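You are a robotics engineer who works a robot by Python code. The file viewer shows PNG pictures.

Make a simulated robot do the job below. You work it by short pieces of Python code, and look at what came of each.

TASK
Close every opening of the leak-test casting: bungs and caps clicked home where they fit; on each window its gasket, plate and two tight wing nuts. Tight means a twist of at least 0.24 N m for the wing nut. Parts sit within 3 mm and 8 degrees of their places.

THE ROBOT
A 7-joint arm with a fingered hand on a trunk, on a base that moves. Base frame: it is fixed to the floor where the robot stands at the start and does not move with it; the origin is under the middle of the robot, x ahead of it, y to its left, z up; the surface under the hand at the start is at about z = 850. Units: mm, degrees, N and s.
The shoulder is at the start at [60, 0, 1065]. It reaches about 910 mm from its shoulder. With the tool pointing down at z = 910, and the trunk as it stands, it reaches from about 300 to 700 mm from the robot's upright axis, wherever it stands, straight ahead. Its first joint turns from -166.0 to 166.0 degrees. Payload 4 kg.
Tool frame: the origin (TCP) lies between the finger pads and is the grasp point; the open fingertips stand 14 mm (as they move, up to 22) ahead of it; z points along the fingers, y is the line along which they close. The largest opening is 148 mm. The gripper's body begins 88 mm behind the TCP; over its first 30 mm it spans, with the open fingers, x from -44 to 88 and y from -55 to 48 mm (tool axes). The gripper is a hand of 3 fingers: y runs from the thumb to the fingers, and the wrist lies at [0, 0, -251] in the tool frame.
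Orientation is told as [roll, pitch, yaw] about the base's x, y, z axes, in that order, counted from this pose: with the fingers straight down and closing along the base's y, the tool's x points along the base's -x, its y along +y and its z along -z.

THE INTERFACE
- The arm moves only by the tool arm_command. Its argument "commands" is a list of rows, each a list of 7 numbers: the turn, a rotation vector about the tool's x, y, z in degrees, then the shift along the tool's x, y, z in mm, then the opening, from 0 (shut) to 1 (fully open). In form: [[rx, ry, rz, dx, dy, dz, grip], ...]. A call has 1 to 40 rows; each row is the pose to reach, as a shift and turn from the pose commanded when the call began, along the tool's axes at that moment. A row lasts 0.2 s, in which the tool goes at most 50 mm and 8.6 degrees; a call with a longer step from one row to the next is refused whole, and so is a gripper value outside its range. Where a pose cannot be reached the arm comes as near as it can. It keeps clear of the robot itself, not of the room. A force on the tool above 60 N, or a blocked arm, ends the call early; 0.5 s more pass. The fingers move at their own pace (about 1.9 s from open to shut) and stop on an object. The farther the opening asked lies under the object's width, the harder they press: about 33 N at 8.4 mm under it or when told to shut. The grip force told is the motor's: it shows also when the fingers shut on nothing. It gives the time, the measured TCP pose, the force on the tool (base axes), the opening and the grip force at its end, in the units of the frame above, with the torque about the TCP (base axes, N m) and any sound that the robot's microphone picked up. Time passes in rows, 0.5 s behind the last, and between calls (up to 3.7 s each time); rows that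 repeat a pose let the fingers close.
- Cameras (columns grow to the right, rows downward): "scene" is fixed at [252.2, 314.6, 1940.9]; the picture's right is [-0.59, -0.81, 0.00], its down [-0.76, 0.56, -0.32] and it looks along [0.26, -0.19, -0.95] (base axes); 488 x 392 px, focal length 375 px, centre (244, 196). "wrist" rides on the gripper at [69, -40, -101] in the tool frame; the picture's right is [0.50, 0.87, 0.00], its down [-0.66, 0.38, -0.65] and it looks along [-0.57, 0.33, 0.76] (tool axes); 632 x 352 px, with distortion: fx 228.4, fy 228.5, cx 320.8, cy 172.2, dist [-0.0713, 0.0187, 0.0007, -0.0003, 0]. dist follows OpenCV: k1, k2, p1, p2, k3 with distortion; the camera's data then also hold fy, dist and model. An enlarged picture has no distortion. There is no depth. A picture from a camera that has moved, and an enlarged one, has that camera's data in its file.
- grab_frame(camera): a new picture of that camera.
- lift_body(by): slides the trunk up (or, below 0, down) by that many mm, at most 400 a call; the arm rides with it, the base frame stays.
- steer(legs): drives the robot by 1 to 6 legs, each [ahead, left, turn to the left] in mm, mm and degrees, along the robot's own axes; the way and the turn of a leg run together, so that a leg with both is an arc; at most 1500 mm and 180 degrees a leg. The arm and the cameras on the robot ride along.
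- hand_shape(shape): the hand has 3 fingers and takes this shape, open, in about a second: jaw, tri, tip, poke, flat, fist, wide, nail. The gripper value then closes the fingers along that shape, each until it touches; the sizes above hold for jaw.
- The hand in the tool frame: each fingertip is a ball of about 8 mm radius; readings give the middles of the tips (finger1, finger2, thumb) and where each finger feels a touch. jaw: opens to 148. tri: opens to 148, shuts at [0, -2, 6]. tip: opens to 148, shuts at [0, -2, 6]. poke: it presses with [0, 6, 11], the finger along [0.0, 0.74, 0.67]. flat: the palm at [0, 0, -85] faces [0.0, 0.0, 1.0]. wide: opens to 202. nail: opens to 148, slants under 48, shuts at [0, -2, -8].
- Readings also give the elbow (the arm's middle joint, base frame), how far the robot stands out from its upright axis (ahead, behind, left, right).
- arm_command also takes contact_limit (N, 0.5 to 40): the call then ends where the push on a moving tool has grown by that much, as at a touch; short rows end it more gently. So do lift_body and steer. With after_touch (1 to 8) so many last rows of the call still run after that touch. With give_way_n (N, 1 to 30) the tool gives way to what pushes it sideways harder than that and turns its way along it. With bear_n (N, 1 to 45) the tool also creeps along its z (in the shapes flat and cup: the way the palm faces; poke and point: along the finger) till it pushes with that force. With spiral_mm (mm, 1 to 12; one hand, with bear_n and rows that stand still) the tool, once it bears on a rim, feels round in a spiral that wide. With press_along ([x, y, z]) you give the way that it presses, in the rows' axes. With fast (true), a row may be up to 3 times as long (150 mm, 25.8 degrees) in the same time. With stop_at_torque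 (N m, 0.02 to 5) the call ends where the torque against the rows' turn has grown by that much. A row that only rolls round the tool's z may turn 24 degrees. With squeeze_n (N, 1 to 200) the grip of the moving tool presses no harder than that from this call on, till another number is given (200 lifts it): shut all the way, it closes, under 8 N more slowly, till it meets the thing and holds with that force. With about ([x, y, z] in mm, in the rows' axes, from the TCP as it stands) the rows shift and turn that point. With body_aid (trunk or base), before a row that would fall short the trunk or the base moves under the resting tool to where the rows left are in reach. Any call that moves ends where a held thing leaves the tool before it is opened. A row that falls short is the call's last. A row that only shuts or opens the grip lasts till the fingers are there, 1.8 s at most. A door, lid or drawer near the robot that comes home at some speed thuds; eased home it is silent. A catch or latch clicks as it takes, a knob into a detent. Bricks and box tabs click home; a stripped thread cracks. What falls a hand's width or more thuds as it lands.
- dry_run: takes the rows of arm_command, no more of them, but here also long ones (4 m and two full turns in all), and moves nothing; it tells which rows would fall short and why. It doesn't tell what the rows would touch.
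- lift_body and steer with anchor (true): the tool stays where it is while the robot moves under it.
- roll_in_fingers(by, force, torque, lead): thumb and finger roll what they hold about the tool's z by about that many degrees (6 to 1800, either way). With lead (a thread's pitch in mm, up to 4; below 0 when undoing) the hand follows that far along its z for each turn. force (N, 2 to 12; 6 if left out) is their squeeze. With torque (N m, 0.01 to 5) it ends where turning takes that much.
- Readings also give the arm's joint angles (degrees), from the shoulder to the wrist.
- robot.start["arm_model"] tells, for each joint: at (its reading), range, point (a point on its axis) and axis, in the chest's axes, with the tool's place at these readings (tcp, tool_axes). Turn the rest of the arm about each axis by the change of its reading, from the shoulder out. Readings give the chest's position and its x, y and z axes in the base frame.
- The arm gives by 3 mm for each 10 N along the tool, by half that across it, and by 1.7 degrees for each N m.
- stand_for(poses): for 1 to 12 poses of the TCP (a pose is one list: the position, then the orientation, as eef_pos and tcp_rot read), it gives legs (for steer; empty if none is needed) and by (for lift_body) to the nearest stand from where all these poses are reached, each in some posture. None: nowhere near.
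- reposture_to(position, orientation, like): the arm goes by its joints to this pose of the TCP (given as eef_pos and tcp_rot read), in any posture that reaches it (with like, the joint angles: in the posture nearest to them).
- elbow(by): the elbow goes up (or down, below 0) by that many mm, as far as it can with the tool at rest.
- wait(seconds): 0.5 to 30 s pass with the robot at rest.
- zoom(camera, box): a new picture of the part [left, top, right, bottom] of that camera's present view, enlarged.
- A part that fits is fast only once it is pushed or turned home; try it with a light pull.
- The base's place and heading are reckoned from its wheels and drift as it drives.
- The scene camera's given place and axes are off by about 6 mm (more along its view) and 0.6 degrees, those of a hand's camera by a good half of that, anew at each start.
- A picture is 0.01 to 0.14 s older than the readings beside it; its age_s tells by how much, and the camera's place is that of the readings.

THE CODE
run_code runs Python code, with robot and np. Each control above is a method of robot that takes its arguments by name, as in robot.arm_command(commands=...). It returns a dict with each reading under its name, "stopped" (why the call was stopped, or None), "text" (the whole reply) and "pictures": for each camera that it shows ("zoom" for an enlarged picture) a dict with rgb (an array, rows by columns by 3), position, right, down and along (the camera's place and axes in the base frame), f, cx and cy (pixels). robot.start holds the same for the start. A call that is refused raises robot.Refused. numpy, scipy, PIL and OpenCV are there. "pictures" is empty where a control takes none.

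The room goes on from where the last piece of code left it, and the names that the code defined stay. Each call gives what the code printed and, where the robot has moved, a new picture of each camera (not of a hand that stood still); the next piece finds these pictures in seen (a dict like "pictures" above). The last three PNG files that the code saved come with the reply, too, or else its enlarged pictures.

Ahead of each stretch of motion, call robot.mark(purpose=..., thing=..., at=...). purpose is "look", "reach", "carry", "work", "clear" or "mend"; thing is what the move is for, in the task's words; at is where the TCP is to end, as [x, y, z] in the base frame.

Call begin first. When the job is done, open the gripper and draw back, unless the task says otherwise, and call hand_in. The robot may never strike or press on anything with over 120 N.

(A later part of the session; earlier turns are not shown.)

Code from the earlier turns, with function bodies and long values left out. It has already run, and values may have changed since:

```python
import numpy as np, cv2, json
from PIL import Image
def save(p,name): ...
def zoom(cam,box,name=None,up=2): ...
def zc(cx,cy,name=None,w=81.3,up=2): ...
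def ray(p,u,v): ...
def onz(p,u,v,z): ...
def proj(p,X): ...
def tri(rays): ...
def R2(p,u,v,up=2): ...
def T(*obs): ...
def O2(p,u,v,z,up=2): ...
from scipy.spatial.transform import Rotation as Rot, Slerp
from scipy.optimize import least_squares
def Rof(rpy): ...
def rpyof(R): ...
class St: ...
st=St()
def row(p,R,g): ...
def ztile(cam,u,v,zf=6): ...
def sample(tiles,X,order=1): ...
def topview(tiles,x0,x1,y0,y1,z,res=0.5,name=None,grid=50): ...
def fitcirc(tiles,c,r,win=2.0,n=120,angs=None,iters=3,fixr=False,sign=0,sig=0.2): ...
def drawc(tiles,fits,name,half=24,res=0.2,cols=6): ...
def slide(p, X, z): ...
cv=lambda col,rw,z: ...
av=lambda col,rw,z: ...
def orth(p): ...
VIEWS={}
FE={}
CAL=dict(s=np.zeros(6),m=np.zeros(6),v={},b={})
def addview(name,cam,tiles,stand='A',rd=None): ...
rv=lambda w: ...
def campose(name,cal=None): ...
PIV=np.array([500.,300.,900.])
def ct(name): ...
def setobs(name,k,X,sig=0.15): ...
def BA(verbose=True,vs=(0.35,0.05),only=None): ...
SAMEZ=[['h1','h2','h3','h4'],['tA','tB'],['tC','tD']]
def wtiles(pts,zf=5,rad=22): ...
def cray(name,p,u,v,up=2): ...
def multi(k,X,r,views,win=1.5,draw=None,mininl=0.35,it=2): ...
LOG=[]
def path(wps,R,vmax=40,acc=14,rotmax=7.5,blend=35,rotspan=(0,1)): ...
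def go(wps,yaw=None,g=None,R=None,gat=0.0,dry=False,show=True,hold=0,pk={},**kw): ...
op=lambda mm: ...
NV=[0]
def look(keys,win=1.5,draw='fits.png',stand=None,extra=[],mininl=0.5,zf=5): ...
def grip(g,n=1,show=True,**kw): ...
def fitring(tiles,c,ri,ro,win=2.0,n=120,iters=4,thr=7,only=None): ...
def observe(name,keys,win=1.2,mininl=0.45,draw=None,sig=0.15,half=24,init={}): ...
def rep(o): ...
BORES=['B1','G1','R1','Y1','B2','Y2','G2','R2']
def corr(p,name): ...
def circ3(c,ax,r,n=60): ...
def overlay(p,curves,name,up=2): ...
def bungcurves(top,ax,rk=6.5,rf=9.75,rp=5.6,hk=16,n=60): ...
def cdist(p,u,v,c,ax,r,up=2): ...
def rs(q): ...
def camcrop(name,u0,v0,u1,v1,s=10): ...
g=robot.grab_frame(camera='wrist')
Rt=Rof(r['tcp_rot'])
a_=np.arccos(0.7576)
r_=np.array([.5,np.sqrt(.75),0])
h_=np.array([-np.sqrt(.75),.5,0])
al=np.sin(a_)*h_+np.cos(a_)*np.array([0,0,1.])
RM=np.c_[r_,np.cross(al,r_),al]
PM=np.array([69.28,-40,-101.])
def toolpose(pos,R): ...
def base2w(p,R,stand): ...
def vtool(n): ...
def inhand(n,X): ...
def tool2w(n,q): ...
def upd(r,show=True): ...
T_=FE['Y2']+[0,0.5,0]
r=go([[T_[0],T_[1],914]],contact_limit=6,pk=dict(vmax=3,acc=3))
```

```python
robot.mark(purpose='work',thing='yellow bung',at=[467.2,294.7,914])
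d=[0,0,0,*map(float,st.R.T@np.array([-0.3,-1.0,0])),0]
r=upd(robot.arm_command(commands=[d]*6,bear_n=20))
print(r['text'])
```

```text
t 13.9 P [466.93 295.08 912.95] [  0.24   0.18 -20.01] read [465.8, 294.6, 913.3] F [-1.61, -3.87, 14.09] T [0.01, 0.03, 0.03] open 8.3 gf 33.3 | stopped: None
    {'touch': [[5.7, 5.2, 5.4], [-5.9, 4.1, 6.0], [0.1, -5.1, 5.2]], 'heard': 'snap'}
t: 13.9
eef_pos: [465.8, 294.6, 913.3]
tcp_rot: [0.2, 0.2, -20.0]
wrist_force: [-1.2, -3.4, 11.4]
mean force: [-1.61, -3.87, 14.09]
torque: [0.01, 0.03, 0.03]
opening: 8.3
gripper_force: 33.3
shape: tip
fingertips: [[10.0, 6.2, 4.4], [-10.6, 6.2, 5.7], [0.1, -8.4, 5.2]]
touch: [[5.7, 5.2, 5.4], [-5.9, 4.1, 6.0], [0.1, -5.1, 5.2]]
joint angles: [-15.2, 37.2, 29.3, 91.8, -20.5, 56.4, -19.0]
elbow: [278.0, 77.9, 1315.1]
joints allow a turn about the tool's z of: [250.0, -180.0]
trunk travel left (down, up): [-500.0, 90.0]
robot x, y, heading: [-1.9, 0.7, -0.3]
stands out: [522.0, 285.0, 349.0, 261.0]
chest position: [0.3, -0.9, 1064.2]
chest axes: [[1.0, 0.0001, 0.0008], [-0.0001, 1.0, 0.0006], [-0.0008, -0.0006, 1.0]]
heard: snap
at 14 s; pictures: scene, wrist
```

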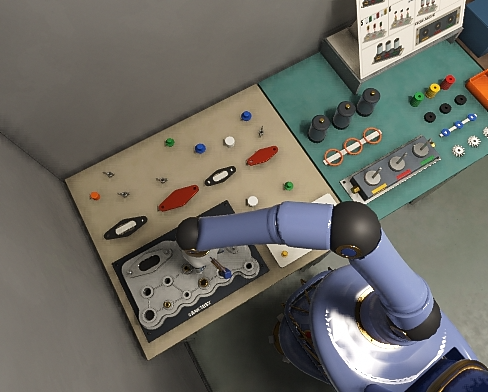

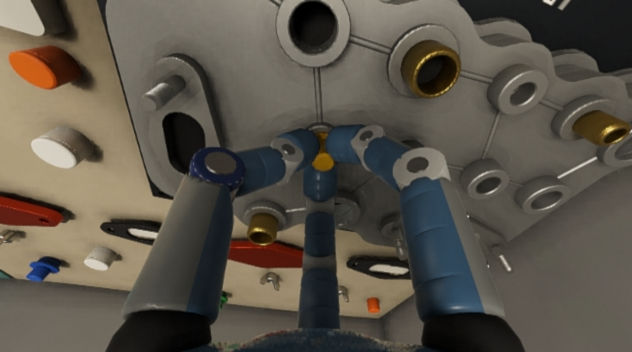

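```python
r=upd(robot.arm_command(commands=[[0,0,0,0,0,0,0]]*5,bear_n=4,press_along=[0,0,-1]))
print(r['wrist_force'])
```

```text
t 15.1 P [466.35 295.55 912.04] [ -0.1   -0.26 -20.02] read [465.5, 295.4, 914.9] F [-2.05, -3.43, -3.43] T [-0.07, 0.07, 0.01] open 8.4 gf 33.0 | stopped: None
    {'touch': [[6.4, 4.6, 5.2], [-6.1, 3.6, 3.9], [-0.8, -3.5, 5.1]]}
[-1.3, -3.3, -4.8]
at 15 s; pictures: scene, wrist
```

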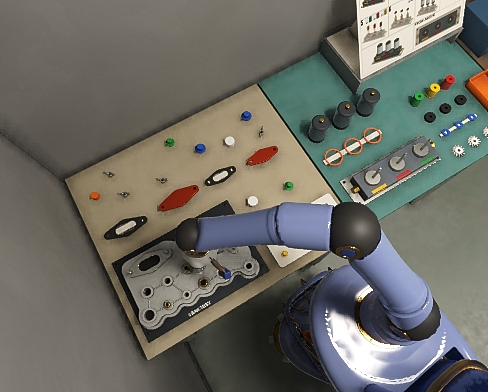

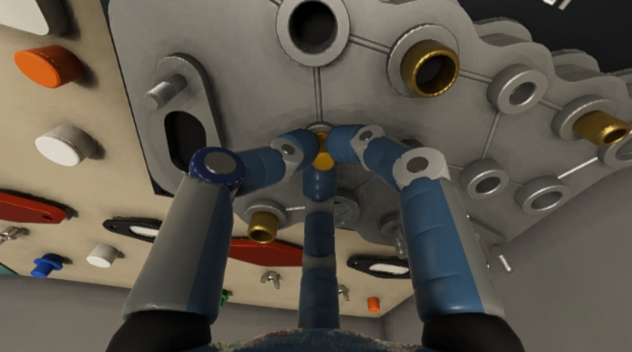

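```python
n=look(['G2','Y1','R1','G1','B1','tD','o1','w1'],win=2)
sg=BA(2,vs=(1.0,0.15))
rep(observe(n,['G2','Y1','R1','G1','B1','tD','o1','w1'],draw='fits.png',mininl=0.5))
sg=BA(2,vs=(1.0,0.15))
for vn in VIEWS:
    if vn[0]=='w': print(vn,vtool(vn)[0],rpyof(vtool(vn)[1]),(VIEWS[vn]['rd'] or robot.start)['eef_pos'])
for k in BORES+['tD','y1','h1']: print(k,FE[k],sg[k])
```

```text
G2 0.81 [-2.08  0.15] 15.58
   Y1 0.94 [-2.27 -2.01] 11.15
   R1 X 0.23 [-1.38 -0.52] 11.28
   G1 X 0.16 [-0.43  0.76] 15.73
   tD X 0.16 [ 1.38 -1.02] 2.11
   o1 0.91 [-2.62  2.61] 10.9
   w1 X 0.80 [-2.46  1.41] 14.07
scene [ 2.77 -1.45 -4.63 -0.1  -0.48 -0.03] mount [ 0.39  1.52  0.41 -0.21 -0.32 -0.08] +- [1.2  1.9  2.1  0.19 0.15 0.17] base {}
  s0 25 rms 0.04 worst y1 0.17 
  w0 17 rms 0.03 worst y1 0.08 [ 0.14  0.13  0.3   0.04 -0.05 -0.  ]
  w1 6 rms 0.13 worst y1 0.28 [-0.1  -0.23 -0.32 -0.01  0.04 -0.02]
  w2 3 rms 0.04 worst r1 0.06 [ 0.12  0.01 -0.3   0.   -0.   -0.02]
  w3 7 rms 0.02 worst Y2 0.03 [-0.86  0.13 -0.77 -0.02  0.06  0.03]
  w4 3 rms 0.02 worst Y1 0.03 [ 0.65 -0.    1.16 -0.   -0.05 -0.01]
   G2 0.82 [-0.02  0.01] 11.02 15.85
   Y1 0.94 [-0.01 -0.05] 6.57 11.36
   R1 0.92 [-0.09 -0.11] 8.56 13.36
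   G1 0.77 [-0.04 -0.07] 11.07 15.87
   tD 0.69 [-0.16  0.24] 0 2.94
   o1 0.93 [-0.03  0.04] 0 11.06
   w1 0.60 [-0.08 -0.05] 0 15.04
scene [ 2.8  -1.36 -4.76 -0.11 -0.48 -0.02] mount [ 0.36  1.42  0.47 -0.21 -0.31 -0.08] +- [1.19 1.89 2.09 0.19 0.14 0.16] base {}
  s0 25 rms 0.04 worst y1 0.17 
  w0 17 rms 0.04 worst y1 0.08 [ 0.14  0.13  0.3   0.04 -0.05 -0.  ]
  w1 6 rms 0.13 worst y1 0.28 [-0.11 -0.24 -0.31 -0.01  0.04 -0.02]
  w2 3 rms 0.04 worst r1 0.06 [ 0.11 -0.   -0.29  0.   -0.   -0.02]
  w3 7 rms 0.02 worst Y2 0.03 [-0.86  0.14 -0.84 -0.01  0.06  0.03]
  w4 7 rms 0.03 worst tD 0.05 [ 0.64  0.01  1.21 -0.01 -0.05 -0.  ]
w0 [ 317.38  -66.14 1185.69] [ 0.05 -0.04  0.03] [317.2, -65.9, 1185.6]
w1 [386.71 -88.47 939.19] [ -0.03   0.07 -70.19] [385.7, -87.0, 940.4]
w2 [389.42 -87.59 881.09] [  0.13  -0.15 -70.09] [387.2, -86.6, 881.8]
w3 [466.37 294.81 943.9 ] [ -0.    -0.28 -19.96] [463.6, 294.9, 944.2]
w4 [467.08 295.55 913.31] [ -0.08  -0.3  -20.02] [465.5, 295.4, 914.9]
B1 [429.23 500.06 897.86] [1.6  1.91 2.89]
G1 [482.76 472.39 903.82] [1.6  1.89 2.85]
R1 [474.56 412.86 905.82] [1.49 1.71 2.81]
Y1 [413.9  391.   903.74] [1.38 1.56 2.79]
B2 [526.92 316.77 902.02] [1.5  1.63 2.91]
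Y2 [466.26 294.91 898.01] [1.34 1.45 2.82]
G2 [406.44 281.   899.99] [1.24 1.33 2.78]
R2 [377.06 211.57 899.93] [1.15 1.2  2.75]
tD [440.1  217.1  925.83] [1.21 1.29 2.76]
y1 [388.52 -85.91 867.19] [1.3  1.15 2.71]
h1 [328.65 -79.63 865.65] [1.21 1.07 2.7 ]
at 15 s; pictures: fits.png
```

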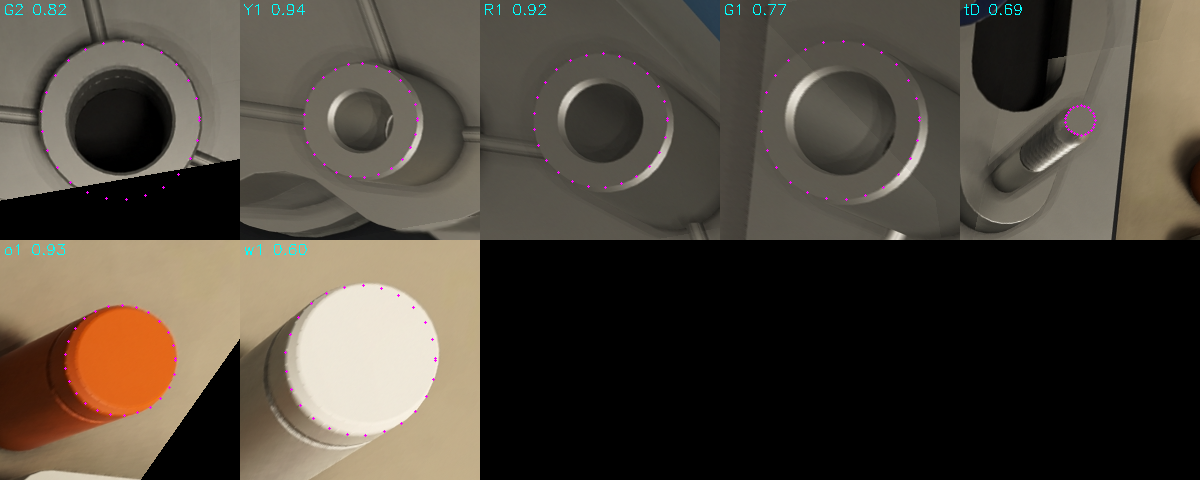

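```python
def BA(verbose=True,vs=(1.0,0.15)):
    fk=[k for k in FE if any(k in V['obs'] for V in VIEWS.values())]
    wv=[n for n,V in VIEWS.items() if V['cam']=='wrist' and len(V['obs'])>=2]
    bs=sorted({VIEWS[n]['stand'] for n in wv}-{'A'})
    x0=np.r_[CAL['s'],CAL['m'],np.concatenate([CAL['v'].get(n,np.zeros(6)) for n in wv]),np.concatenate([CAL['b'].get(b,np.zeros(6)) for b in bs]+[[]]),np.concatenate([FE[k] for k in fk])]
    F00=np.array([FE[k] for k in fk])
    def un(x):
        c=dict(s=x[:6],m=x[6:12],v={n:x[12+6*i:18+6*i] for i,n in enumerate(wv)});o=12+6*len(wv)
        c['b']={b:x[o+6*i:o+6*i+6] for i,b in enumerate(bs)};o+=6*len(bs)
        return c,x[o:].reshape(-1,3)
    D={n:([fk.index(k) for k in V['obs']],np.array([o[0] for o in V['obs'].values()]),np.array([o[1] for o in V['obs'].values()])) for n,V in VIEWS.items() if V['obs'] and (n in wv or V['cam']=='scene')}
    PR={n:vprior(n) for n in wv}
    def res(x,det=False):
        c,F=un(x);r=[];dd={}
        for n,(i,xy,sg) in D.items():
            pos,R=campose(n,c);q=(F[i]-pos)@R
            e=(q[:,:2]/q[:,2:]-xy)*q[:,2:]*(q[:,2:]/np.linalg.norm(q,axis=1,keepdims=True));dd[n]=e
            z=e/sg[:,None];z=z/np.sqrt(np.sqrt(1+(z**2).sum(1,keepdims=True)/4));r.append(z.ravel())
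        if det: return dd
        r+=[c['s']/[6,6,9,.6,.6,.6],c['m']/[3,3,3,.4,.4,.4]]
        r+=[(c['v'][n]-PR[n])/([vs[0]*.75]*3+[vs[1]*.75]*3) for n in wv]+[c['b'][b]/[15,15,1,.1,.1,2] for b in bs]
        r.append(((F-F00)/30).ravel())
        for ks in SAMEZ:
            ii=[fk.index(k) for k in ks if k in fk]
            if len(ii)>1: r.append((F[ii,2]-F[ii,2].mean())/0.05)
        return np.concatenate(r)
    s=least_squares(res,x0,method='lm',max_nfev=len(x0)*12)
    c,F=un(s.x);CAL['s']=c['s'];CAL['m']=c['m'];CAL['v'].update(c['v']);CAL['b'].update(c['b'])
    for k,X in zip(fk,F): FE[k]=X
    cov=np.sqrt(np.diag(np.linalg.pinv(s.jac.T@s.jac)));cc,FS=un(cov)
    if verbose:
        print('scene',CAL['s'],'mount',CAL['m'],'+-',cc['m'],'base',CAL['b'])
        for n,e in res(s.x,True).items():
            m=np.linalg.norm(e,axis=1);ks=list(VIEWS[n]['obs'])
            if verbose>1 or n in list(D)[-2:]: print(' ',n,len(e),'rms %.2f'%np.sqrt((m**2).mean()),'worst',ks[m.argmax()],'%.2f'%m.max(),CAL['v'].get(n,''))
    return dict(zip(fk,FS))
def vprior(n):
    V=VIEWS[n];rd=V['rd'] or robot.start;Rt=Rof(rd['tcp_rot'])
    return np.r_[(np.array(rd['eef_pos'])+Rt@PM-V['pos'])/2,Rot.from_matrix(Rt@RM@V['R'].T).as_rotvec(degrees=True)/2]
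def solveview(n,vs=(1.0,0.15)):
    V=VIEWS[n];pr=vprior(n)
    if not V['obs']: CAL['v'][n]=pr;return 0
    F=np.array([FE[k] for k in V['obs']]);xy=np.array([o[0] for o in V['obs'].values()]);sg=np.array([o[1] for o in V['obs'].values()])
    def e_(x):
        pos,R=campose(n,dict(CAL,v={n:x}));q=(F-pos)@R
        return (q[:,:2]/q[:,2:]-xy)*q[:,2:]*(q[:,2:]/np.linalg.norm(q,axis=1,keepdims=True))
    def res(x):
        z=e_(x)/sg[:,None];z=z/np.sqrt(np.sqrt(1+(z**2).sum(1,keepdims=True)/4))
        return np.r_[z.ravel(),(x-pr)/([vs[0]]*3+[vs[1]]*3)]
    x=least_squares(res,pr,method='lm').x;CAL['v'][n]=x
    return float(np.linalg.norm(e_(x),axis=1).max())
# finger occlusion guess from the picture-side geometry
def free_sight(base,X):
    uv=proj(base,X)[0];d=(X-base['position'])@base['along']
    return d>20 and 8<uv[0]<624 and 8<uv[1]<344 and np.linalg.norm(X-base['position'])<420
ACTIVE=set(BORES+['tD','h1','h2','h3','h4','y2','r1','r2','g1','w1','o1'])-{'Y2'}
def locate(extra=[],draw='fits.png',keys=None,maxn=10,quiet=False):
    NV[0]+=1;n='w%d'%NV[0]
    g=robot.grab_frame(camera='wrist')['pictures']['wrist']
    addview(n,'wrist',[g],st.stand,rd={k:v for k,v in st.last.items() if k!='pictures'});CAL['v'][n]=vprior(n)
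    b=ct(n)[0];ks=[k for k in (keys or ACTIVE) if free_sight(b,FE[k])]
    ks=sorted(ks,key=lambda k:np.linalg.norm(FE[k]-b['position']))[:maxn]
    # points are given to the tile picker in the raw camera's frame
    raw=lambda X:VIEWS[n]['pos']+VIEWS[n]['R']@(campose(n)[1].T@(np.array(X)-campose(n)[0]))
    VIEWS[n]['tiles']=wtiles([raw(X) for X in extra]+[raw(FE[k]) for k in ks],5)
    for it,(w,mi) in enumerate([(2.2,0.6),(1.5,0.55),(1.0,0.5)]):
        o=observe(n,ks,win=w,mininl=mi,draw=draw if it==2 else None);e=solveview(n)
    p,R=vtool(n)
    if not quiet: print(n,'located',p,rpyof(R),'cmd',st.p,'from',list(VIEWS[n]['obs']),'worst %.2f'%e)
    return n,p,R
def upd(r,show=True):
    st.last=r;LOG.append({k:v for k,v in r.items() if k!='pictures'})
    st.m,st.mR=base2w(np.array(r['eef_pos'],float),Rof(r['tcp_rot']),st.stand)
    st.F=np.array(r.get('mean force',r['wrist_force']))
    if show:
        print('t',r['t'],'read',st.m,rpyof(st.mR),'F',st.F,r['wrist_force'],'T',r['torque'],'open',r['opening'],'gf',r['gripper_force'],'| stopped:',(r['stopped'] or '')[:110])
        ex={k:v for k,v in r.items() if k not in robot.start and k not in('pictures','mean force') and not k.startswith(('joints allow','stopped in'))}
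        if ex: print('   ',ex)
    return r
def resync(axis=None):
    """commanded height after a force-ended call: reading plus the arm's give"""
    F=np.array(st.last['wrist_force']);st.p=st.p.copy();st.p[2]=st.m[2]-0.25*F[2]
def go(wps,yaw=None,g=None,R=None,gat=0.0,dry=False,show=True,hold=0,pk={},pre=None,**kw):
    if R is None: R=st.R if yaw is None else Rof([0,0,yaw])
    g1=st.g if g is None else g;g0=st.g if pre is None else pre
    if g is None and pre is not None: g1=pre
    pa=path(wps,R,**pk)
    rows=[row(p,Rr,g1 if x>=gat else g0) for p,Rr,x in pa]
    if pre is not None: rows=[[0,0,0,0,0,0,float(pre)]]+rows
    rows+=[rows[-1]]*hold
    if dry: return robot.dry_run(commands=rows)['text'],len(rows)
    r=robot.arm_command(commands=rows,**kw);st.g=g1
    st.p,st.R=pa[-1][0].copy(),R
    upd(r,show)
    if r['stopped'] or 'bear_n' in kw: resync()
    return r
def grip(g,n=1,show=True,**kw):
    r=robot.arm_command(commands=[[0,0,0,0,0,0,float(g)]]*n,**kw);st.g=g;upd(r,show)
    if 'bear_n' in kw: resync()
    return r
BA(2)
st.p=np.array([467.1,295.3,915.0]);st.R=Rof([0,0.0,-20]);st.g=0
X=FE['r1'].copy();print(X);ACTIVE-={'r1'}
robot.mark(purpose='clear',thing='yellow bung',at=[467,295,945])
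r=grip(op(32))
robot.mark(purpose='reach',thing='red bung',at=[float(X[0]),float(X[1]),float(X[2]+14.5)])
r=go([[st.p[0],st.p[1],972],[X[0],X[1],960],X+[0,0,14.5]],yaw=-60,pk=dict(blend=45,rotspan=(0.08,0.9)))
n,p,R=locate()
print('bung in hand',inhand(n,FE['r1']))
```

```text
scene [ 2.29 -1.18 -5.66 -0.11 -0.47  0.04] mount [ 0.64  1.53  0.67 -0.25 -0.26 -0.1 ] +- [1.01 1.83 2.05 0.16 0.12 0.14] base {}
  s0 25 rms 0.04 worst y1 0.17 
  w0 17 rms 0.04 worst y1 0.08 [0.17 0.3  0.46 0.02 0.   0.02]
  w1 6 rms 0.13 worst y1 0.29 [-0.78  0.42  0.22 -0.01  0.1  -0.02]
  w2 3 rms 0.04 worst r1 0.04 [-0.66  0.46  0.23  0.07  0.02 -0.01]
  w3 7 rms 0.02 worst Y2 0.04 [-1.92 -0.05 -0.49  0.04  0.06  0.05]
  w4 7 rms 0.02 worst w1 0.05 [-0.48 -0.02  1.71 -0.01 -0.07  0.01]
[394.44 -23.3  867.82]
t 16.9 read [465.5 295.6 914.7] [ -0.1  -0.3 -20. ] F [-0.21 -0.4   0.95] [-0.2, 0.5, 0.1] T [0.0, 0.01, -0.01] open 31.9 gf 0.1 | stopped: 
t 20.1 read [394.8 -21.3 882.2] [  0.4   0.2 -59.7] F [-0.1 -0.1 -0.2] [-0.1, -0.1, -0.2] T [0.02, 0.01, 0.0] open 32.1 gf 0.1 | stopped: 
w5 located [395.01 -21.64 882.7 ] [  0.29   0.2  -59.7 ] cmd [394.44 -23.3  882.32] from ['h2', 'h3', 'h1', 'h4', 'o1', 'g1', 'w1'] worst 0.11
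bung in hand [-1.2  -1.41 14.86]
at 20 s; pictures: scene, wrist, fits.png
```

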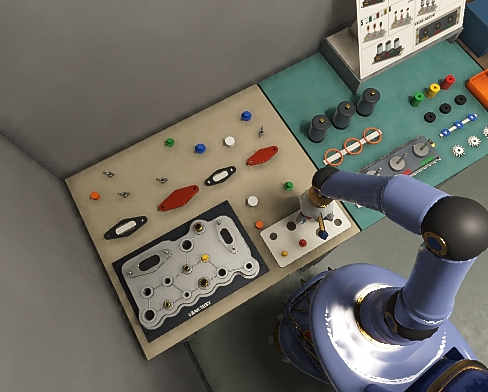

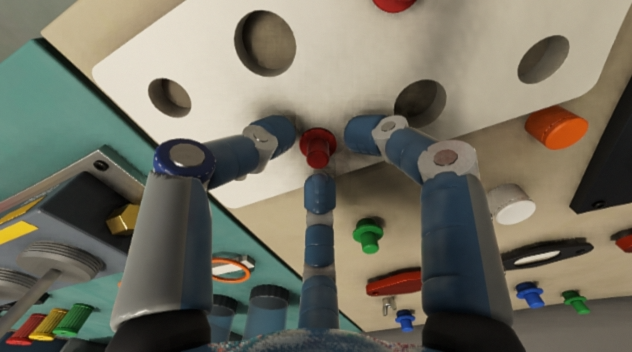

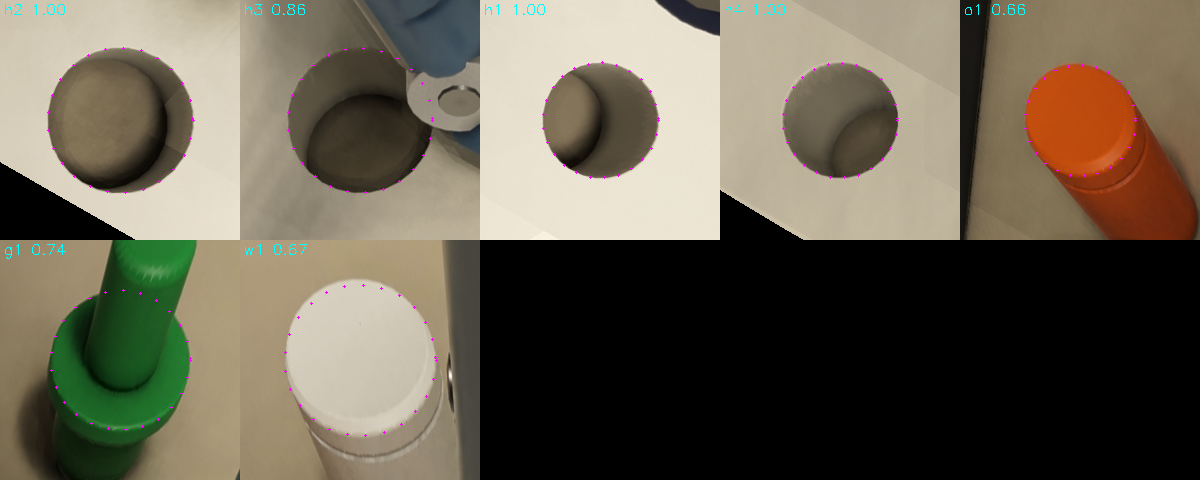

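```python
def pick(X,p,g0=None,squeeze=None):
    d=np.array(X)-p;d[2]=0
    rows=[row(st.p+d,st.R,st.g if g0 is None else g0),row(st.p+d,st.R,0)]
    kw={} if squeeze is None else dict(squeeze_n=squeeze)
    r=robot.arm_command(commands=rows,**kw);st.p=st.p+d;st.g=0
    return upd(r)
def carry(T,dz,yaw,zc=977,**kw):
    return go([[st.p[0],st.p[1],zc],[T[0],T[1],zc],[T[0],T[1],T[2]+dz]],yaw=yaw,pk=dict(blend=45,rotspan=(0.08,0.92)),**kw)
pick(FE['r1'],p,op(28))
T_=FE['R1'];ACTIVE-={'R1'}
robot.mark(purpose='carry',thing='red bung',at=[float(T_[0]),float(T_[1]),float(T_[2]+16)])
r=carry(T_,35,-15)
n,p,R=locate(extra=[st.p-[0,0,15]])
print('bore in hand',inhand(n,T_))
def camcrop(name,u0,v0,u1,v1,s=10,gam=0.7,curves=[]):
    tl=ct(name);b=tl[-1];U,V=np.meshgrid(np.arange(u0,u1,1/s),np.arange(v0,v1,1/s))
    D=b['along']+((U.ravel()-320.8)/228.4)[:,None]*b['right']+((V.ravel()-172.2)/228.4)[:,None]*b['down']
    im=(255*(sample(tl,b['position']+100*D)[0].reshape(*U.shape,3).clip(0,255)/255.)**gam).astype(np.uint8).copy()
    for C in curves:
        for u,v in proj(dict(b,dist=None,f=228.4,fy=228.4,cx=320.8,cy=172.2),C): cv2.circle(im,(int(round((u-u0)*s)),int(round((v-v0)*s))),1,(0,255,255),-1)
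    return im
def heldpic(n,cs,name='grip.png',box=(280,105,362,180),s=10):
    p,R=vtool(n);Image.fromarray(camcrop(n,*box,s=s,curves=[circ3(tool2w(n,[0,0,z]),R[:,2],r,40) for z,r in cs])).save(name)
heldpic(n,[(-1.6,5.4),(14.6,11.7)])
```

```text
t 22.1 read [394.2 -24.  882.1] [  0.4   0.2 -59.7] F [0.6 0.1 0.1] [0.6, 0.1, 0.1] T [0.0, 0.03, -0.02] open 9.4 gf 32.7 | stopped: 
    {'touch': [[6.5, 4.3, 5.0], [-5.3, 4.0, 5.0], [0.0, -4.6, 4.8]]}
t 25.9 read [471.7 413.1 944.5] [  0.4  -0.1 -14.9] F [ 0.1 -0.6  0.9] [0.1, -0.6, 0.9] T [0.0, 0.01, 0.03] open 9.3 gf 32.5 | stopped: 
    {'touch': [[6.7, 4.1, 5.2], [-6.2, 4.5, 5.3], [0.4, -3.4, 4.2]]}
w6 located [472.76 413.53 943.95] [  0.3   -0.12 -14.77] cmd [473.41 413.05 941.54] from ['Y1', 'B1', 'B2'] worst 0.13
bore in hand [-0.68 -0.5  37.42]
at 26 s; pictures: scene, wrist, fits.png, grip.png
```

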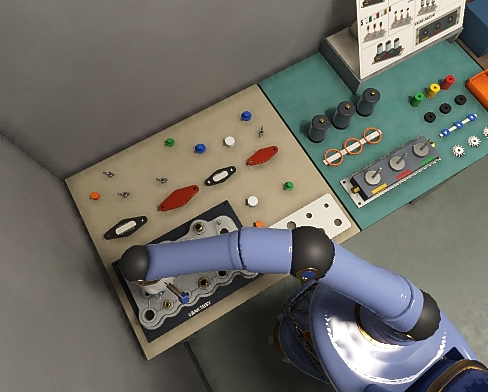

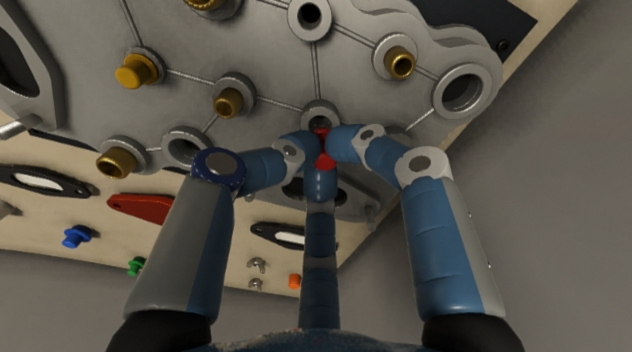

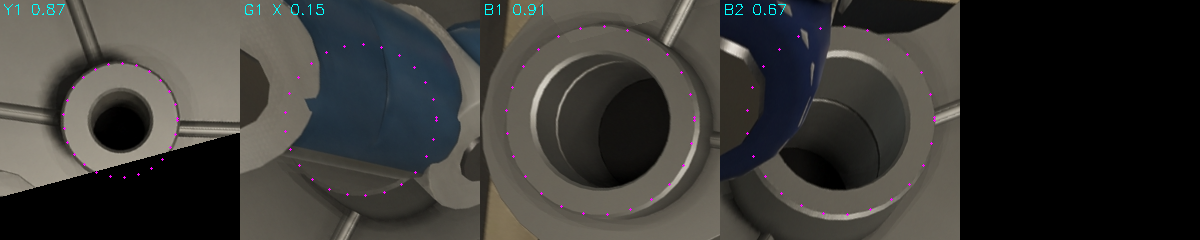

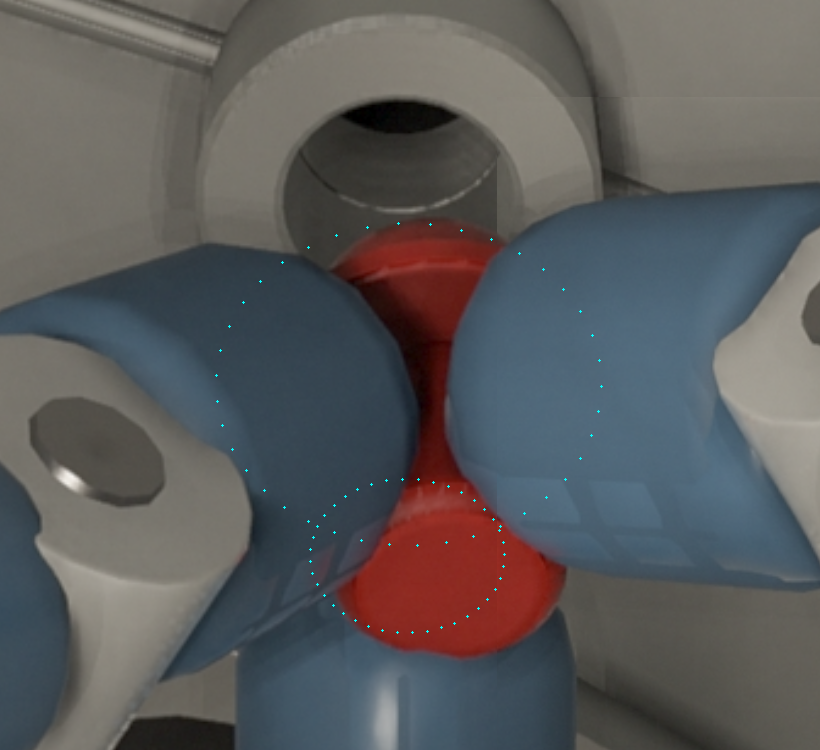

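```python
def heard(r): return r.get('heard')
def insert(n,T,thing,held=(0,2.2),ent=29.5,seat=15.5,push=20,pull=4,lim=6):
    p,R=vtool(n);d=T-(p+R@np.array([held[0],held[1],0]));dz=p[2]-st.p[2];d[2]=0
    a=st.p+d;print('shift',d,'z off',round(dz,1))
    top=min(st.p[2]-0.5,T[2]+ent+2.5-dz)
    pa=[np.array([a[0],a[1],top])];z=top
    while z>T[2]+seat-1-dz: z-=3.5;pa.append(np.array([a[0],a[1],z]))
    r=robot.arm_command(commands=[row(q,st.R,st.g) for q in pa],contact_limit=lim);st.p=pa[-1];upd(r)
    if r['stopped']: resync()
    depth=T[2]+ent-st.m[2];print('depth',round(depth,1))
    return depth
def press(thing,T,push=20,nrow=6,**kw):
    robot.mark(purpose='work',thing=thing,at=[float(T[0]),float(T[1]),float(T[2])])
    F=np.array(st.last['wrist_force']);d=np.clip(F*0.15,-1.2,1.2);d[2]=0
    if np.linalg.norm(F[:2])<2.5: d*=0
    r=robot.arm_command(commands=[row(st.p+d,st.R,st.g)]*nrow,bear_n=push,**kw);st.p=st.p+d;upd(r);resync()
    return r
def pulltest(f=4,nrow=5):
    z0=st.m[2];r=robot.arm_command(commands=[[0,0,0,0,0,0,float(st.g)]]*nrow,bear_n=f,press_along=[0,0,-1]);upd(r);resync()
    print('pull: rose',round(st.m[2]-z0,1),'force',r['wrist_force'][2]);return r
depth=insert(n,T_,'red bung')
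if depth>4:
    r=press('red bung',T_+[0,0,15.5])
    if heard(r): pulltest()
```

```text
shift [ 0.09 -2.61  0.  ] z off 2.4
t 27.4 read [470.9 410.2 932.2] [  0.4  -0.1 -14.8] F [ 0.8 -0.8  0.4] [0.8, -0.8, 0.4] T [-0.03, -0.05, -0.02] open 9.4 gf 32.6 | stopped: stopped in row 5: the force on the tool changed by as much as was asked; the commanded pose now lies on the ro
    {'touch': [[6.1, 4.5, 4.5], [-5.4, 4.0, 5.5], [-0.7, -3.3, 3.7]]}
depth 3.8
at 27 s; pictures: scene, wrist
```

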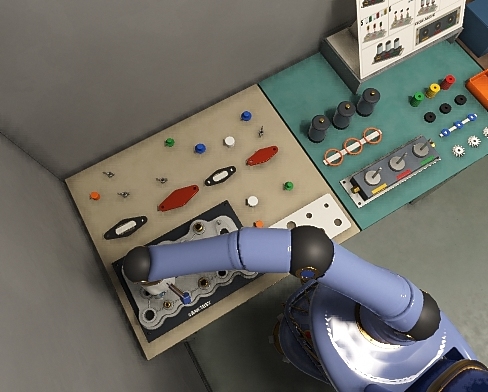

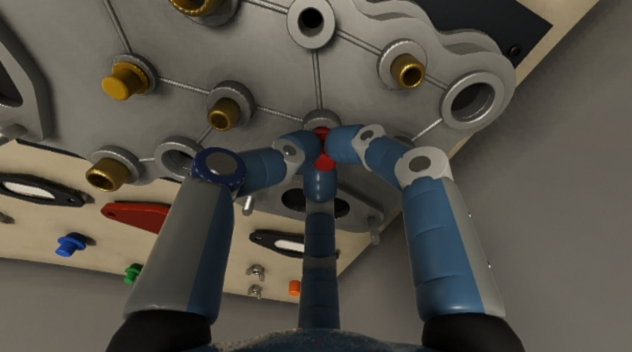

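```python
n,p,R=locate(extra=[st.p-[0,0,15]],draw=None)
print('bore in hand',inhand(n,T_))
im=camcrop(n,280,100,362,180,curves=[circ3(T_,[0,0,1],8.5),circ3(T_,[0,0,1],13.4)]);Image.fromarray(im).save('grip.png')
```

```text
w7 located [472.   412.05 931.32] [  0.39  -0.13 -14.77] cmd [473.5  410.44 932.1 ] from ['Y1', 'B1', 'B2'] worst 0.09
bore in hand [-1.06  1.16 24.79]
at 27 s; pictures: grip.png
```

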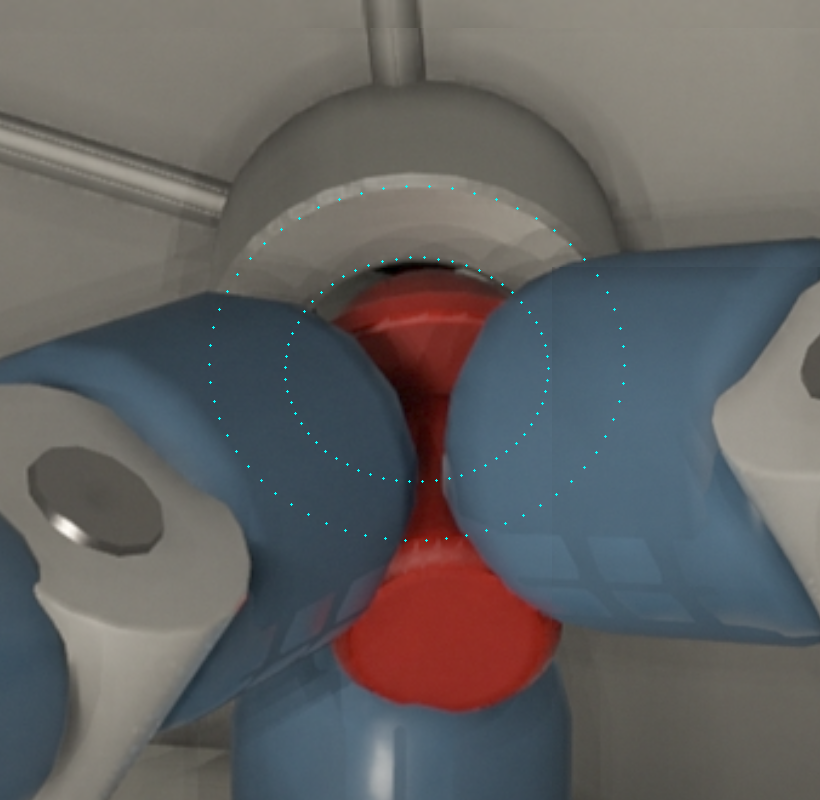

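```python
robot.mark(purpose='work',thing='red bung',at=[float(T_[0]),float(T_[1]),float(T_[2]+15.5)])
d=R@np.array([-0.5,-0.87,0])*0.8;d[2]=0
r=robot.arm_command(commands=[row(st.p+d,st.R,0)]*1);st.p=st.p+d
r=upd(robot.arm_command(commands=[[0,0,0,0,0,0,0]]*3,bear_n=20,spiral_mm=3));resync()
print(r['text'])
```

```text
t 31.3 read [472.1 410.8 920.7] [  1.   -0.6 -14.7] F [1.92 0.03 7.6 ] [-1.3, -1.8, 2.7] T [-0.01, 0.05, 0.01] open 9.7 gf 33.1 | stopped: stopped in row 3: it sank and bears again, or is held from two sides; the commanded pose is now the measured o
    {'touch': [[7.0, 4.3, 4.6], [-6.5, 4.5, 4.1], [0.3, -3.2, 3.7]], 'the tool went since the first touch': [0.6, -0.2, -7.6], 'heard': 'snap'}
t: 31.3
eef_pos: [472.1, 410.8, 920.7]
tcp_rot: [1.0, -0.6, -14.7]
wrist_force: [-1.3, -1.8, 2.7]
mean force: [1.92, 0.03, 7.6]
torque: [-0.01, 0.05, 0.01]
opening: 9.7
gripper_force: 33.1
shape: tip
fingertips: [[11.0, 3.7, 4.7], [-10.2, 6.0, 5.4], [0.2, -8.4, 3.5]]
touch: [[7.0, 4.3, 4.6], [-6.5, 4.5, 4.1], [0.3, -3.2, 3.7]]
joint angles: [-28.4, 49.5, 30.2, 68.3, -24.5, 67.2, -16.5]
elbow: [293.9, 147.6, 1257.3]
joints allow a turn about the tool's z of: [220.0, -170.0]
the tool went since the first touch: [0.6, -0.2, -7.6]
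trunk travel left (down, up): [-500.0, 90.0]
robot x, y, heading: [-1.9, 0.7, -0.3]
stands out: [529.0, 285.0, 460.0, 261.0]
chest position: [-0.4, -0.4, 1065.4]
chest axes: [[1.0, 0.0, 0.0003], [0.0, 1.0, 0.0003], [-0.0003, -0.0003, 1.0]]
heard: snap
stopped in row 3: it sank and bears again, or is held from two sides; the commanded pose is now the measured one
at 31 s; pictures: scene, wrist
```

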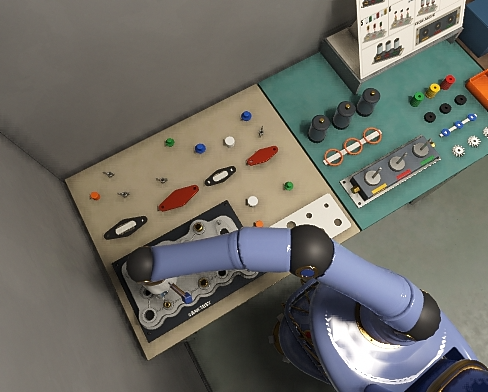

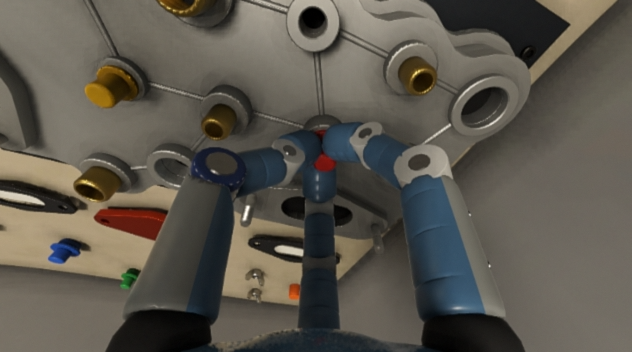

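```python
def remeasure():
    g=robot.grab_frame(camera='wrist')['pictures']['wrist']
    pc,Rc=base2w(*toolpose(np.array(g['position'],float),orth(g)),st.stand)
    st.p=(pc+st.m)/2;st.R=Rot.from_matrix([Rc,st.mR]).mean().as_matrix()
remeasure();print(st.p,rpyof(st.R))
z0=st.m[2];r=pulltest()
ok=r['wrist_force'][2]<-2.5 and st.m[2]-z0<4
def nextpick(prev,thing,X,yaw,g,zc=972,held=(0,2.0),gopen=None):
    robot.mark(purpose='clear',thing=prev,at=[float(st.p[0]),float(st.p[1]),zc])
    grip(gopen or g,show=False)
    Q=np.array(X)-Rof([0,0,yaw])@np.array([held[0],held[1],0])
    robot.mark(purpose='reach',thing=thing,at=[float(v) for v in Q])
    return go([[st.p[0],st.p[1],zc],[Q[0],Q[1],zc-8],Q],yaw=yaw,g=g,gat=0.2,pk=dict(blend=42,rotspan=(0.08,0.9)))
if ok:
    X=FE['r2'].copy();ACTIVE-={'r2'}
    r=nextpick('red bung','red bung',X+[0,0,14.5],-100,op(32))
    n,p,R=locate();print('bung in hand',inhand(n,X))
```

```text
[472.6  410.74 920.33] [  1.05  -0.54 -14.77]
t 32.5 read [473.  410.7 920.9] [  1.   -0.6 -14.7] F [-1.08 -1.65 -4.13] [-0.8, -1.2, -6.1] T [-0.04, 0.02, -0.01] open 9.6 gf 33.2 | stopped: 
    {'touch': [[7.4, 4.2, 4.1], [-6.4, 4.3, 5.2], [-0.5, -2.6, 4.1]]}
pull: rose 0.2 force -6.1
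t 38.6 read [341.5  43.9 882.2] [   0.     0.  -100.1] F [ 0.7 -0.2 -0.7] [0.7, -0.2, -0.7] T [-0.02, -0.01, 0.01] open 33.2 gf 0.1 | stopped: 
w8 located [341.56  43.1  881.35] [  -0.04   -0.01 -100.11] cmd [339.08  44.88 882.32] from ['h4', 'h3', 'h2', 'o1', 'h1', 'y2', 'w1'] worst 0.34
bung in hand [ 1.32 -0.74 13.52]
at 39 s; pictures: scene, wrist, fits.png
```

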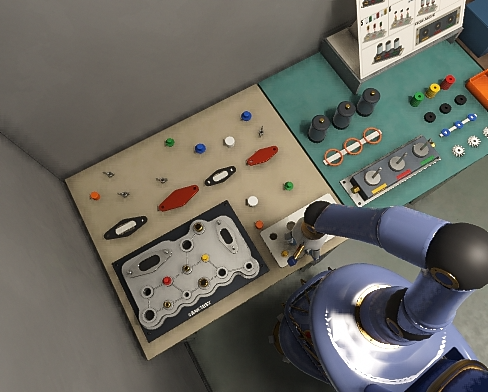

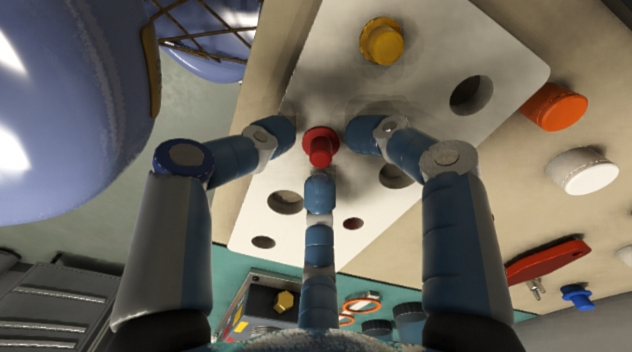

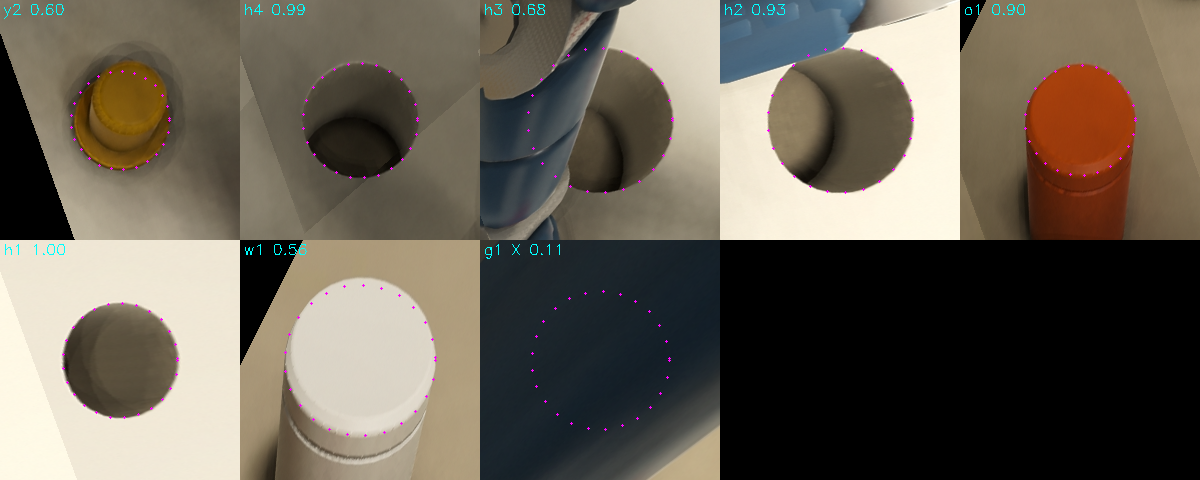

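```python
dome1=(n,zoom('wrist',[0,0,330,250],'dome1.png'))
def sync(p): st.p=p.copy()
def pick(X,n,g0=None,squeeze=None,held=(0,2.0),z=None):
    p,R=vtool(n);sync(p)
    d=np.array(X)-(p+R@np.array([held[0],held[1],0]));d[2]=0 if z is None else z-p[2]
    if np.linalg.norm(d)<1.0: d*=0
    rows=([row(st.p+d,st.R,st.g if g0 is None else g0)] if d.any() else [])+[row(st.p+d,st.R,0)]
    kw={} if squeeze is None else dict(squeeze_n=squeeze)
    r=robot.arm_command(commands=rows,**kw);st.p=st.p+d;st.g=0
    return upd(r)
def carry(T,dz,yaw,zc=977,held=(0,2.2),**kw):
    Q=np.array(T)-Rof([0,0,yaw])@np.array([held[0],held[1],0])
    return go([[st.p[0],st.p[1],zc],[Q[0],Q[1],zc],[Q[0],Q[1],T[2]+dz]],yaw=yaw,pk=dict(blend=42,rotspan=(0.08,0.92)),**kw)
pick(X,n,op(28),z=X[2]+14.5)
T_=FE['R2'];ACTIVE-={'R2'}
robot.mark(purpose='carry',thing='red bung',at=[float(T_[0]),float(T_[1]),float(T_[2]+16)])
r=carry(T_,33,-70)
n,p,R=locate(extra=[st.p-[0,0,15]],draw=None)
print('bore in hand',inhand(n,T_))
def heldpic(n,cs,T=None,rs=(),held=(0,2.2),name='grip.png',box=(280,100,362,180),s=10):
    p,R=vtool(n);cur=[circ3(tool2w(n,[held[0],held[1],z]),R[:,2],r,40) for z,r in cs]+[circ3(T,[0,0,1],r,40) for r in rs]
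    Image.fromarray(camcrop(n,*box,s=s,curves=cur)).save(name)
heldpic(n,[(-2,5.4),(14,11.7)],T_,[8.5])
```

```text
t 40.8 read [337.   46.7 884.4] [  -0.1    0.  -100.1] F [-2.3  0.1  3.8] [-2.3, 0.1, 3.8] T [-0.01, 0.0, -0.02] open 9.4 gf 0.0 | stopped: 
    {'touch': [[7.5, 6.4, 9.1], [-7.8, 4.7, 7.8], None]}
t 41.5 read [335.9  45.5 885.3] [  -0.1    0.1 -100.3] F [-2.6 -2.6  1.6] [-2.6, -2.6, 1.6] T [0.01, -0.02, 0.01] open 5.0 gf 22.1 | stopped: stopped in row 2: the held thing left the tool; the commanded pose is now the measured one
    {'touch': [[8.1, 7.6, 6.0], [-5.1, 3.1, 9.5], None]}
w9 located [336.77  44.99 884.62] [  -0.07   -0.03 -100.14] cmd [374.25 211.21 884.9 ] from ['y2', 'h4', 'h2', 'o1', 'h1', 'w1', 'h3'] worst 0.35
bore in hand [171.32   9.51 -16.06]
at 42 s; pictures: scene, wrist, dome1.png, grip.png
```

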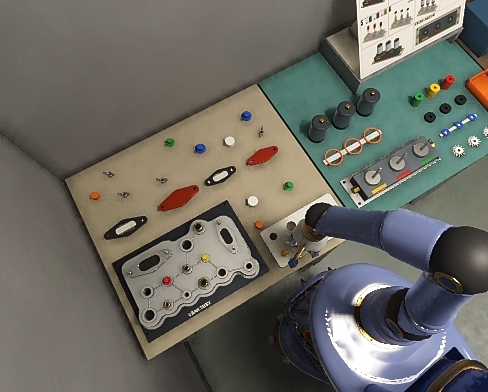

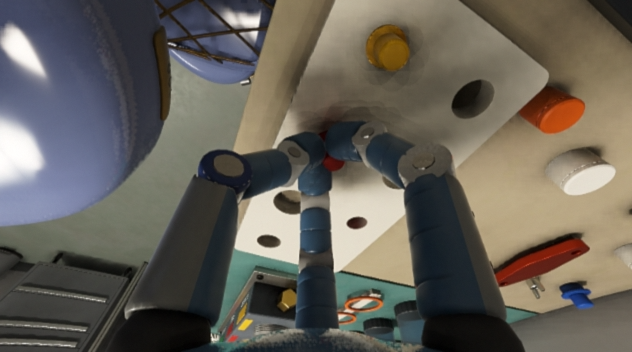

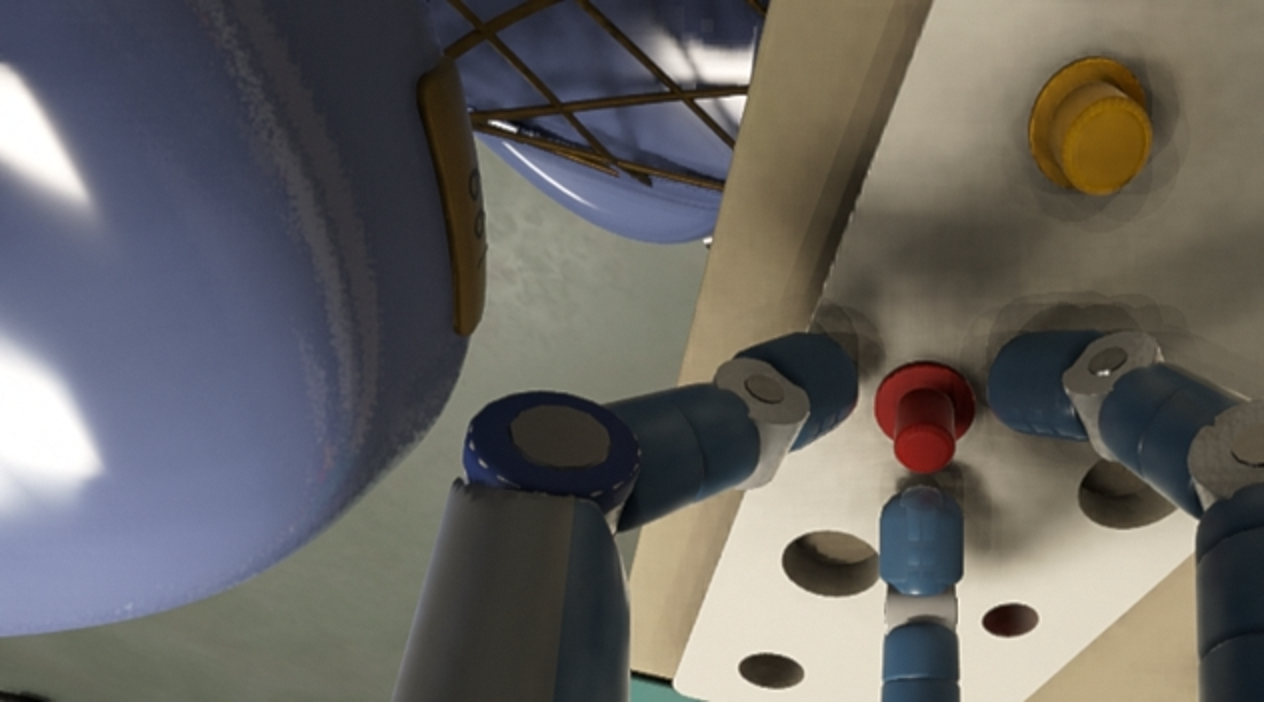

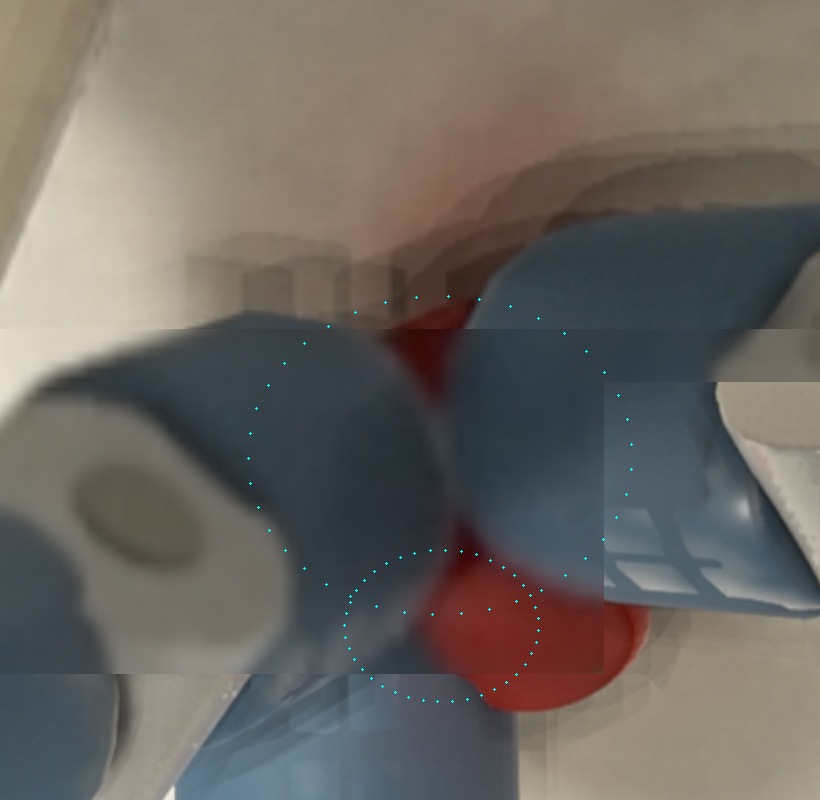

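```python
sync(p);st.R=Rof([-0.07,0,-100.2])
robot.mark(purpose='mend',thing='red bung',at=[float(X[0]),float(X[1]),882.3])
r=go([[X[0],X[1],882.3]],yaw=-100,pre=op(30))
n,p,R=locate(extra=[X],draw=None)
f=fitcirc(ct(n),X,11.77,win=2);print(f,inhand(n,f['c']))
heldpic(n,[],X,[11.77],box=(270,100,372,190),s=8)
```

```text
t 43.2 read [342.2  46.5 882.3] [  -0.2    0.1 -100.1] F [ 0.2 -0.3 -0.7] [0.2, -0.3, -0.7] T [0.01, -0.01, 0.01] open 30.3 gf 0.0 | stopped: 
w10 located [342.17  45.35 881.38] [  -0.12    0.01 -100.1 ] cmd [341.05  44.53 882.3 ] from ['h4', 'h3', 'o1', 'h2', 'h1', 'w1', 'y2'] worst 0.30
{'c': array([343.53,  44.88, 867.82]), 'r': np.float64(12.78267364763844), 'inl': np.float64(0.65), 'rms': 0.10845271893104688} [-0.23  1.45 13.55]
at 43 s; pictures: scene, wrist, grip.png
```

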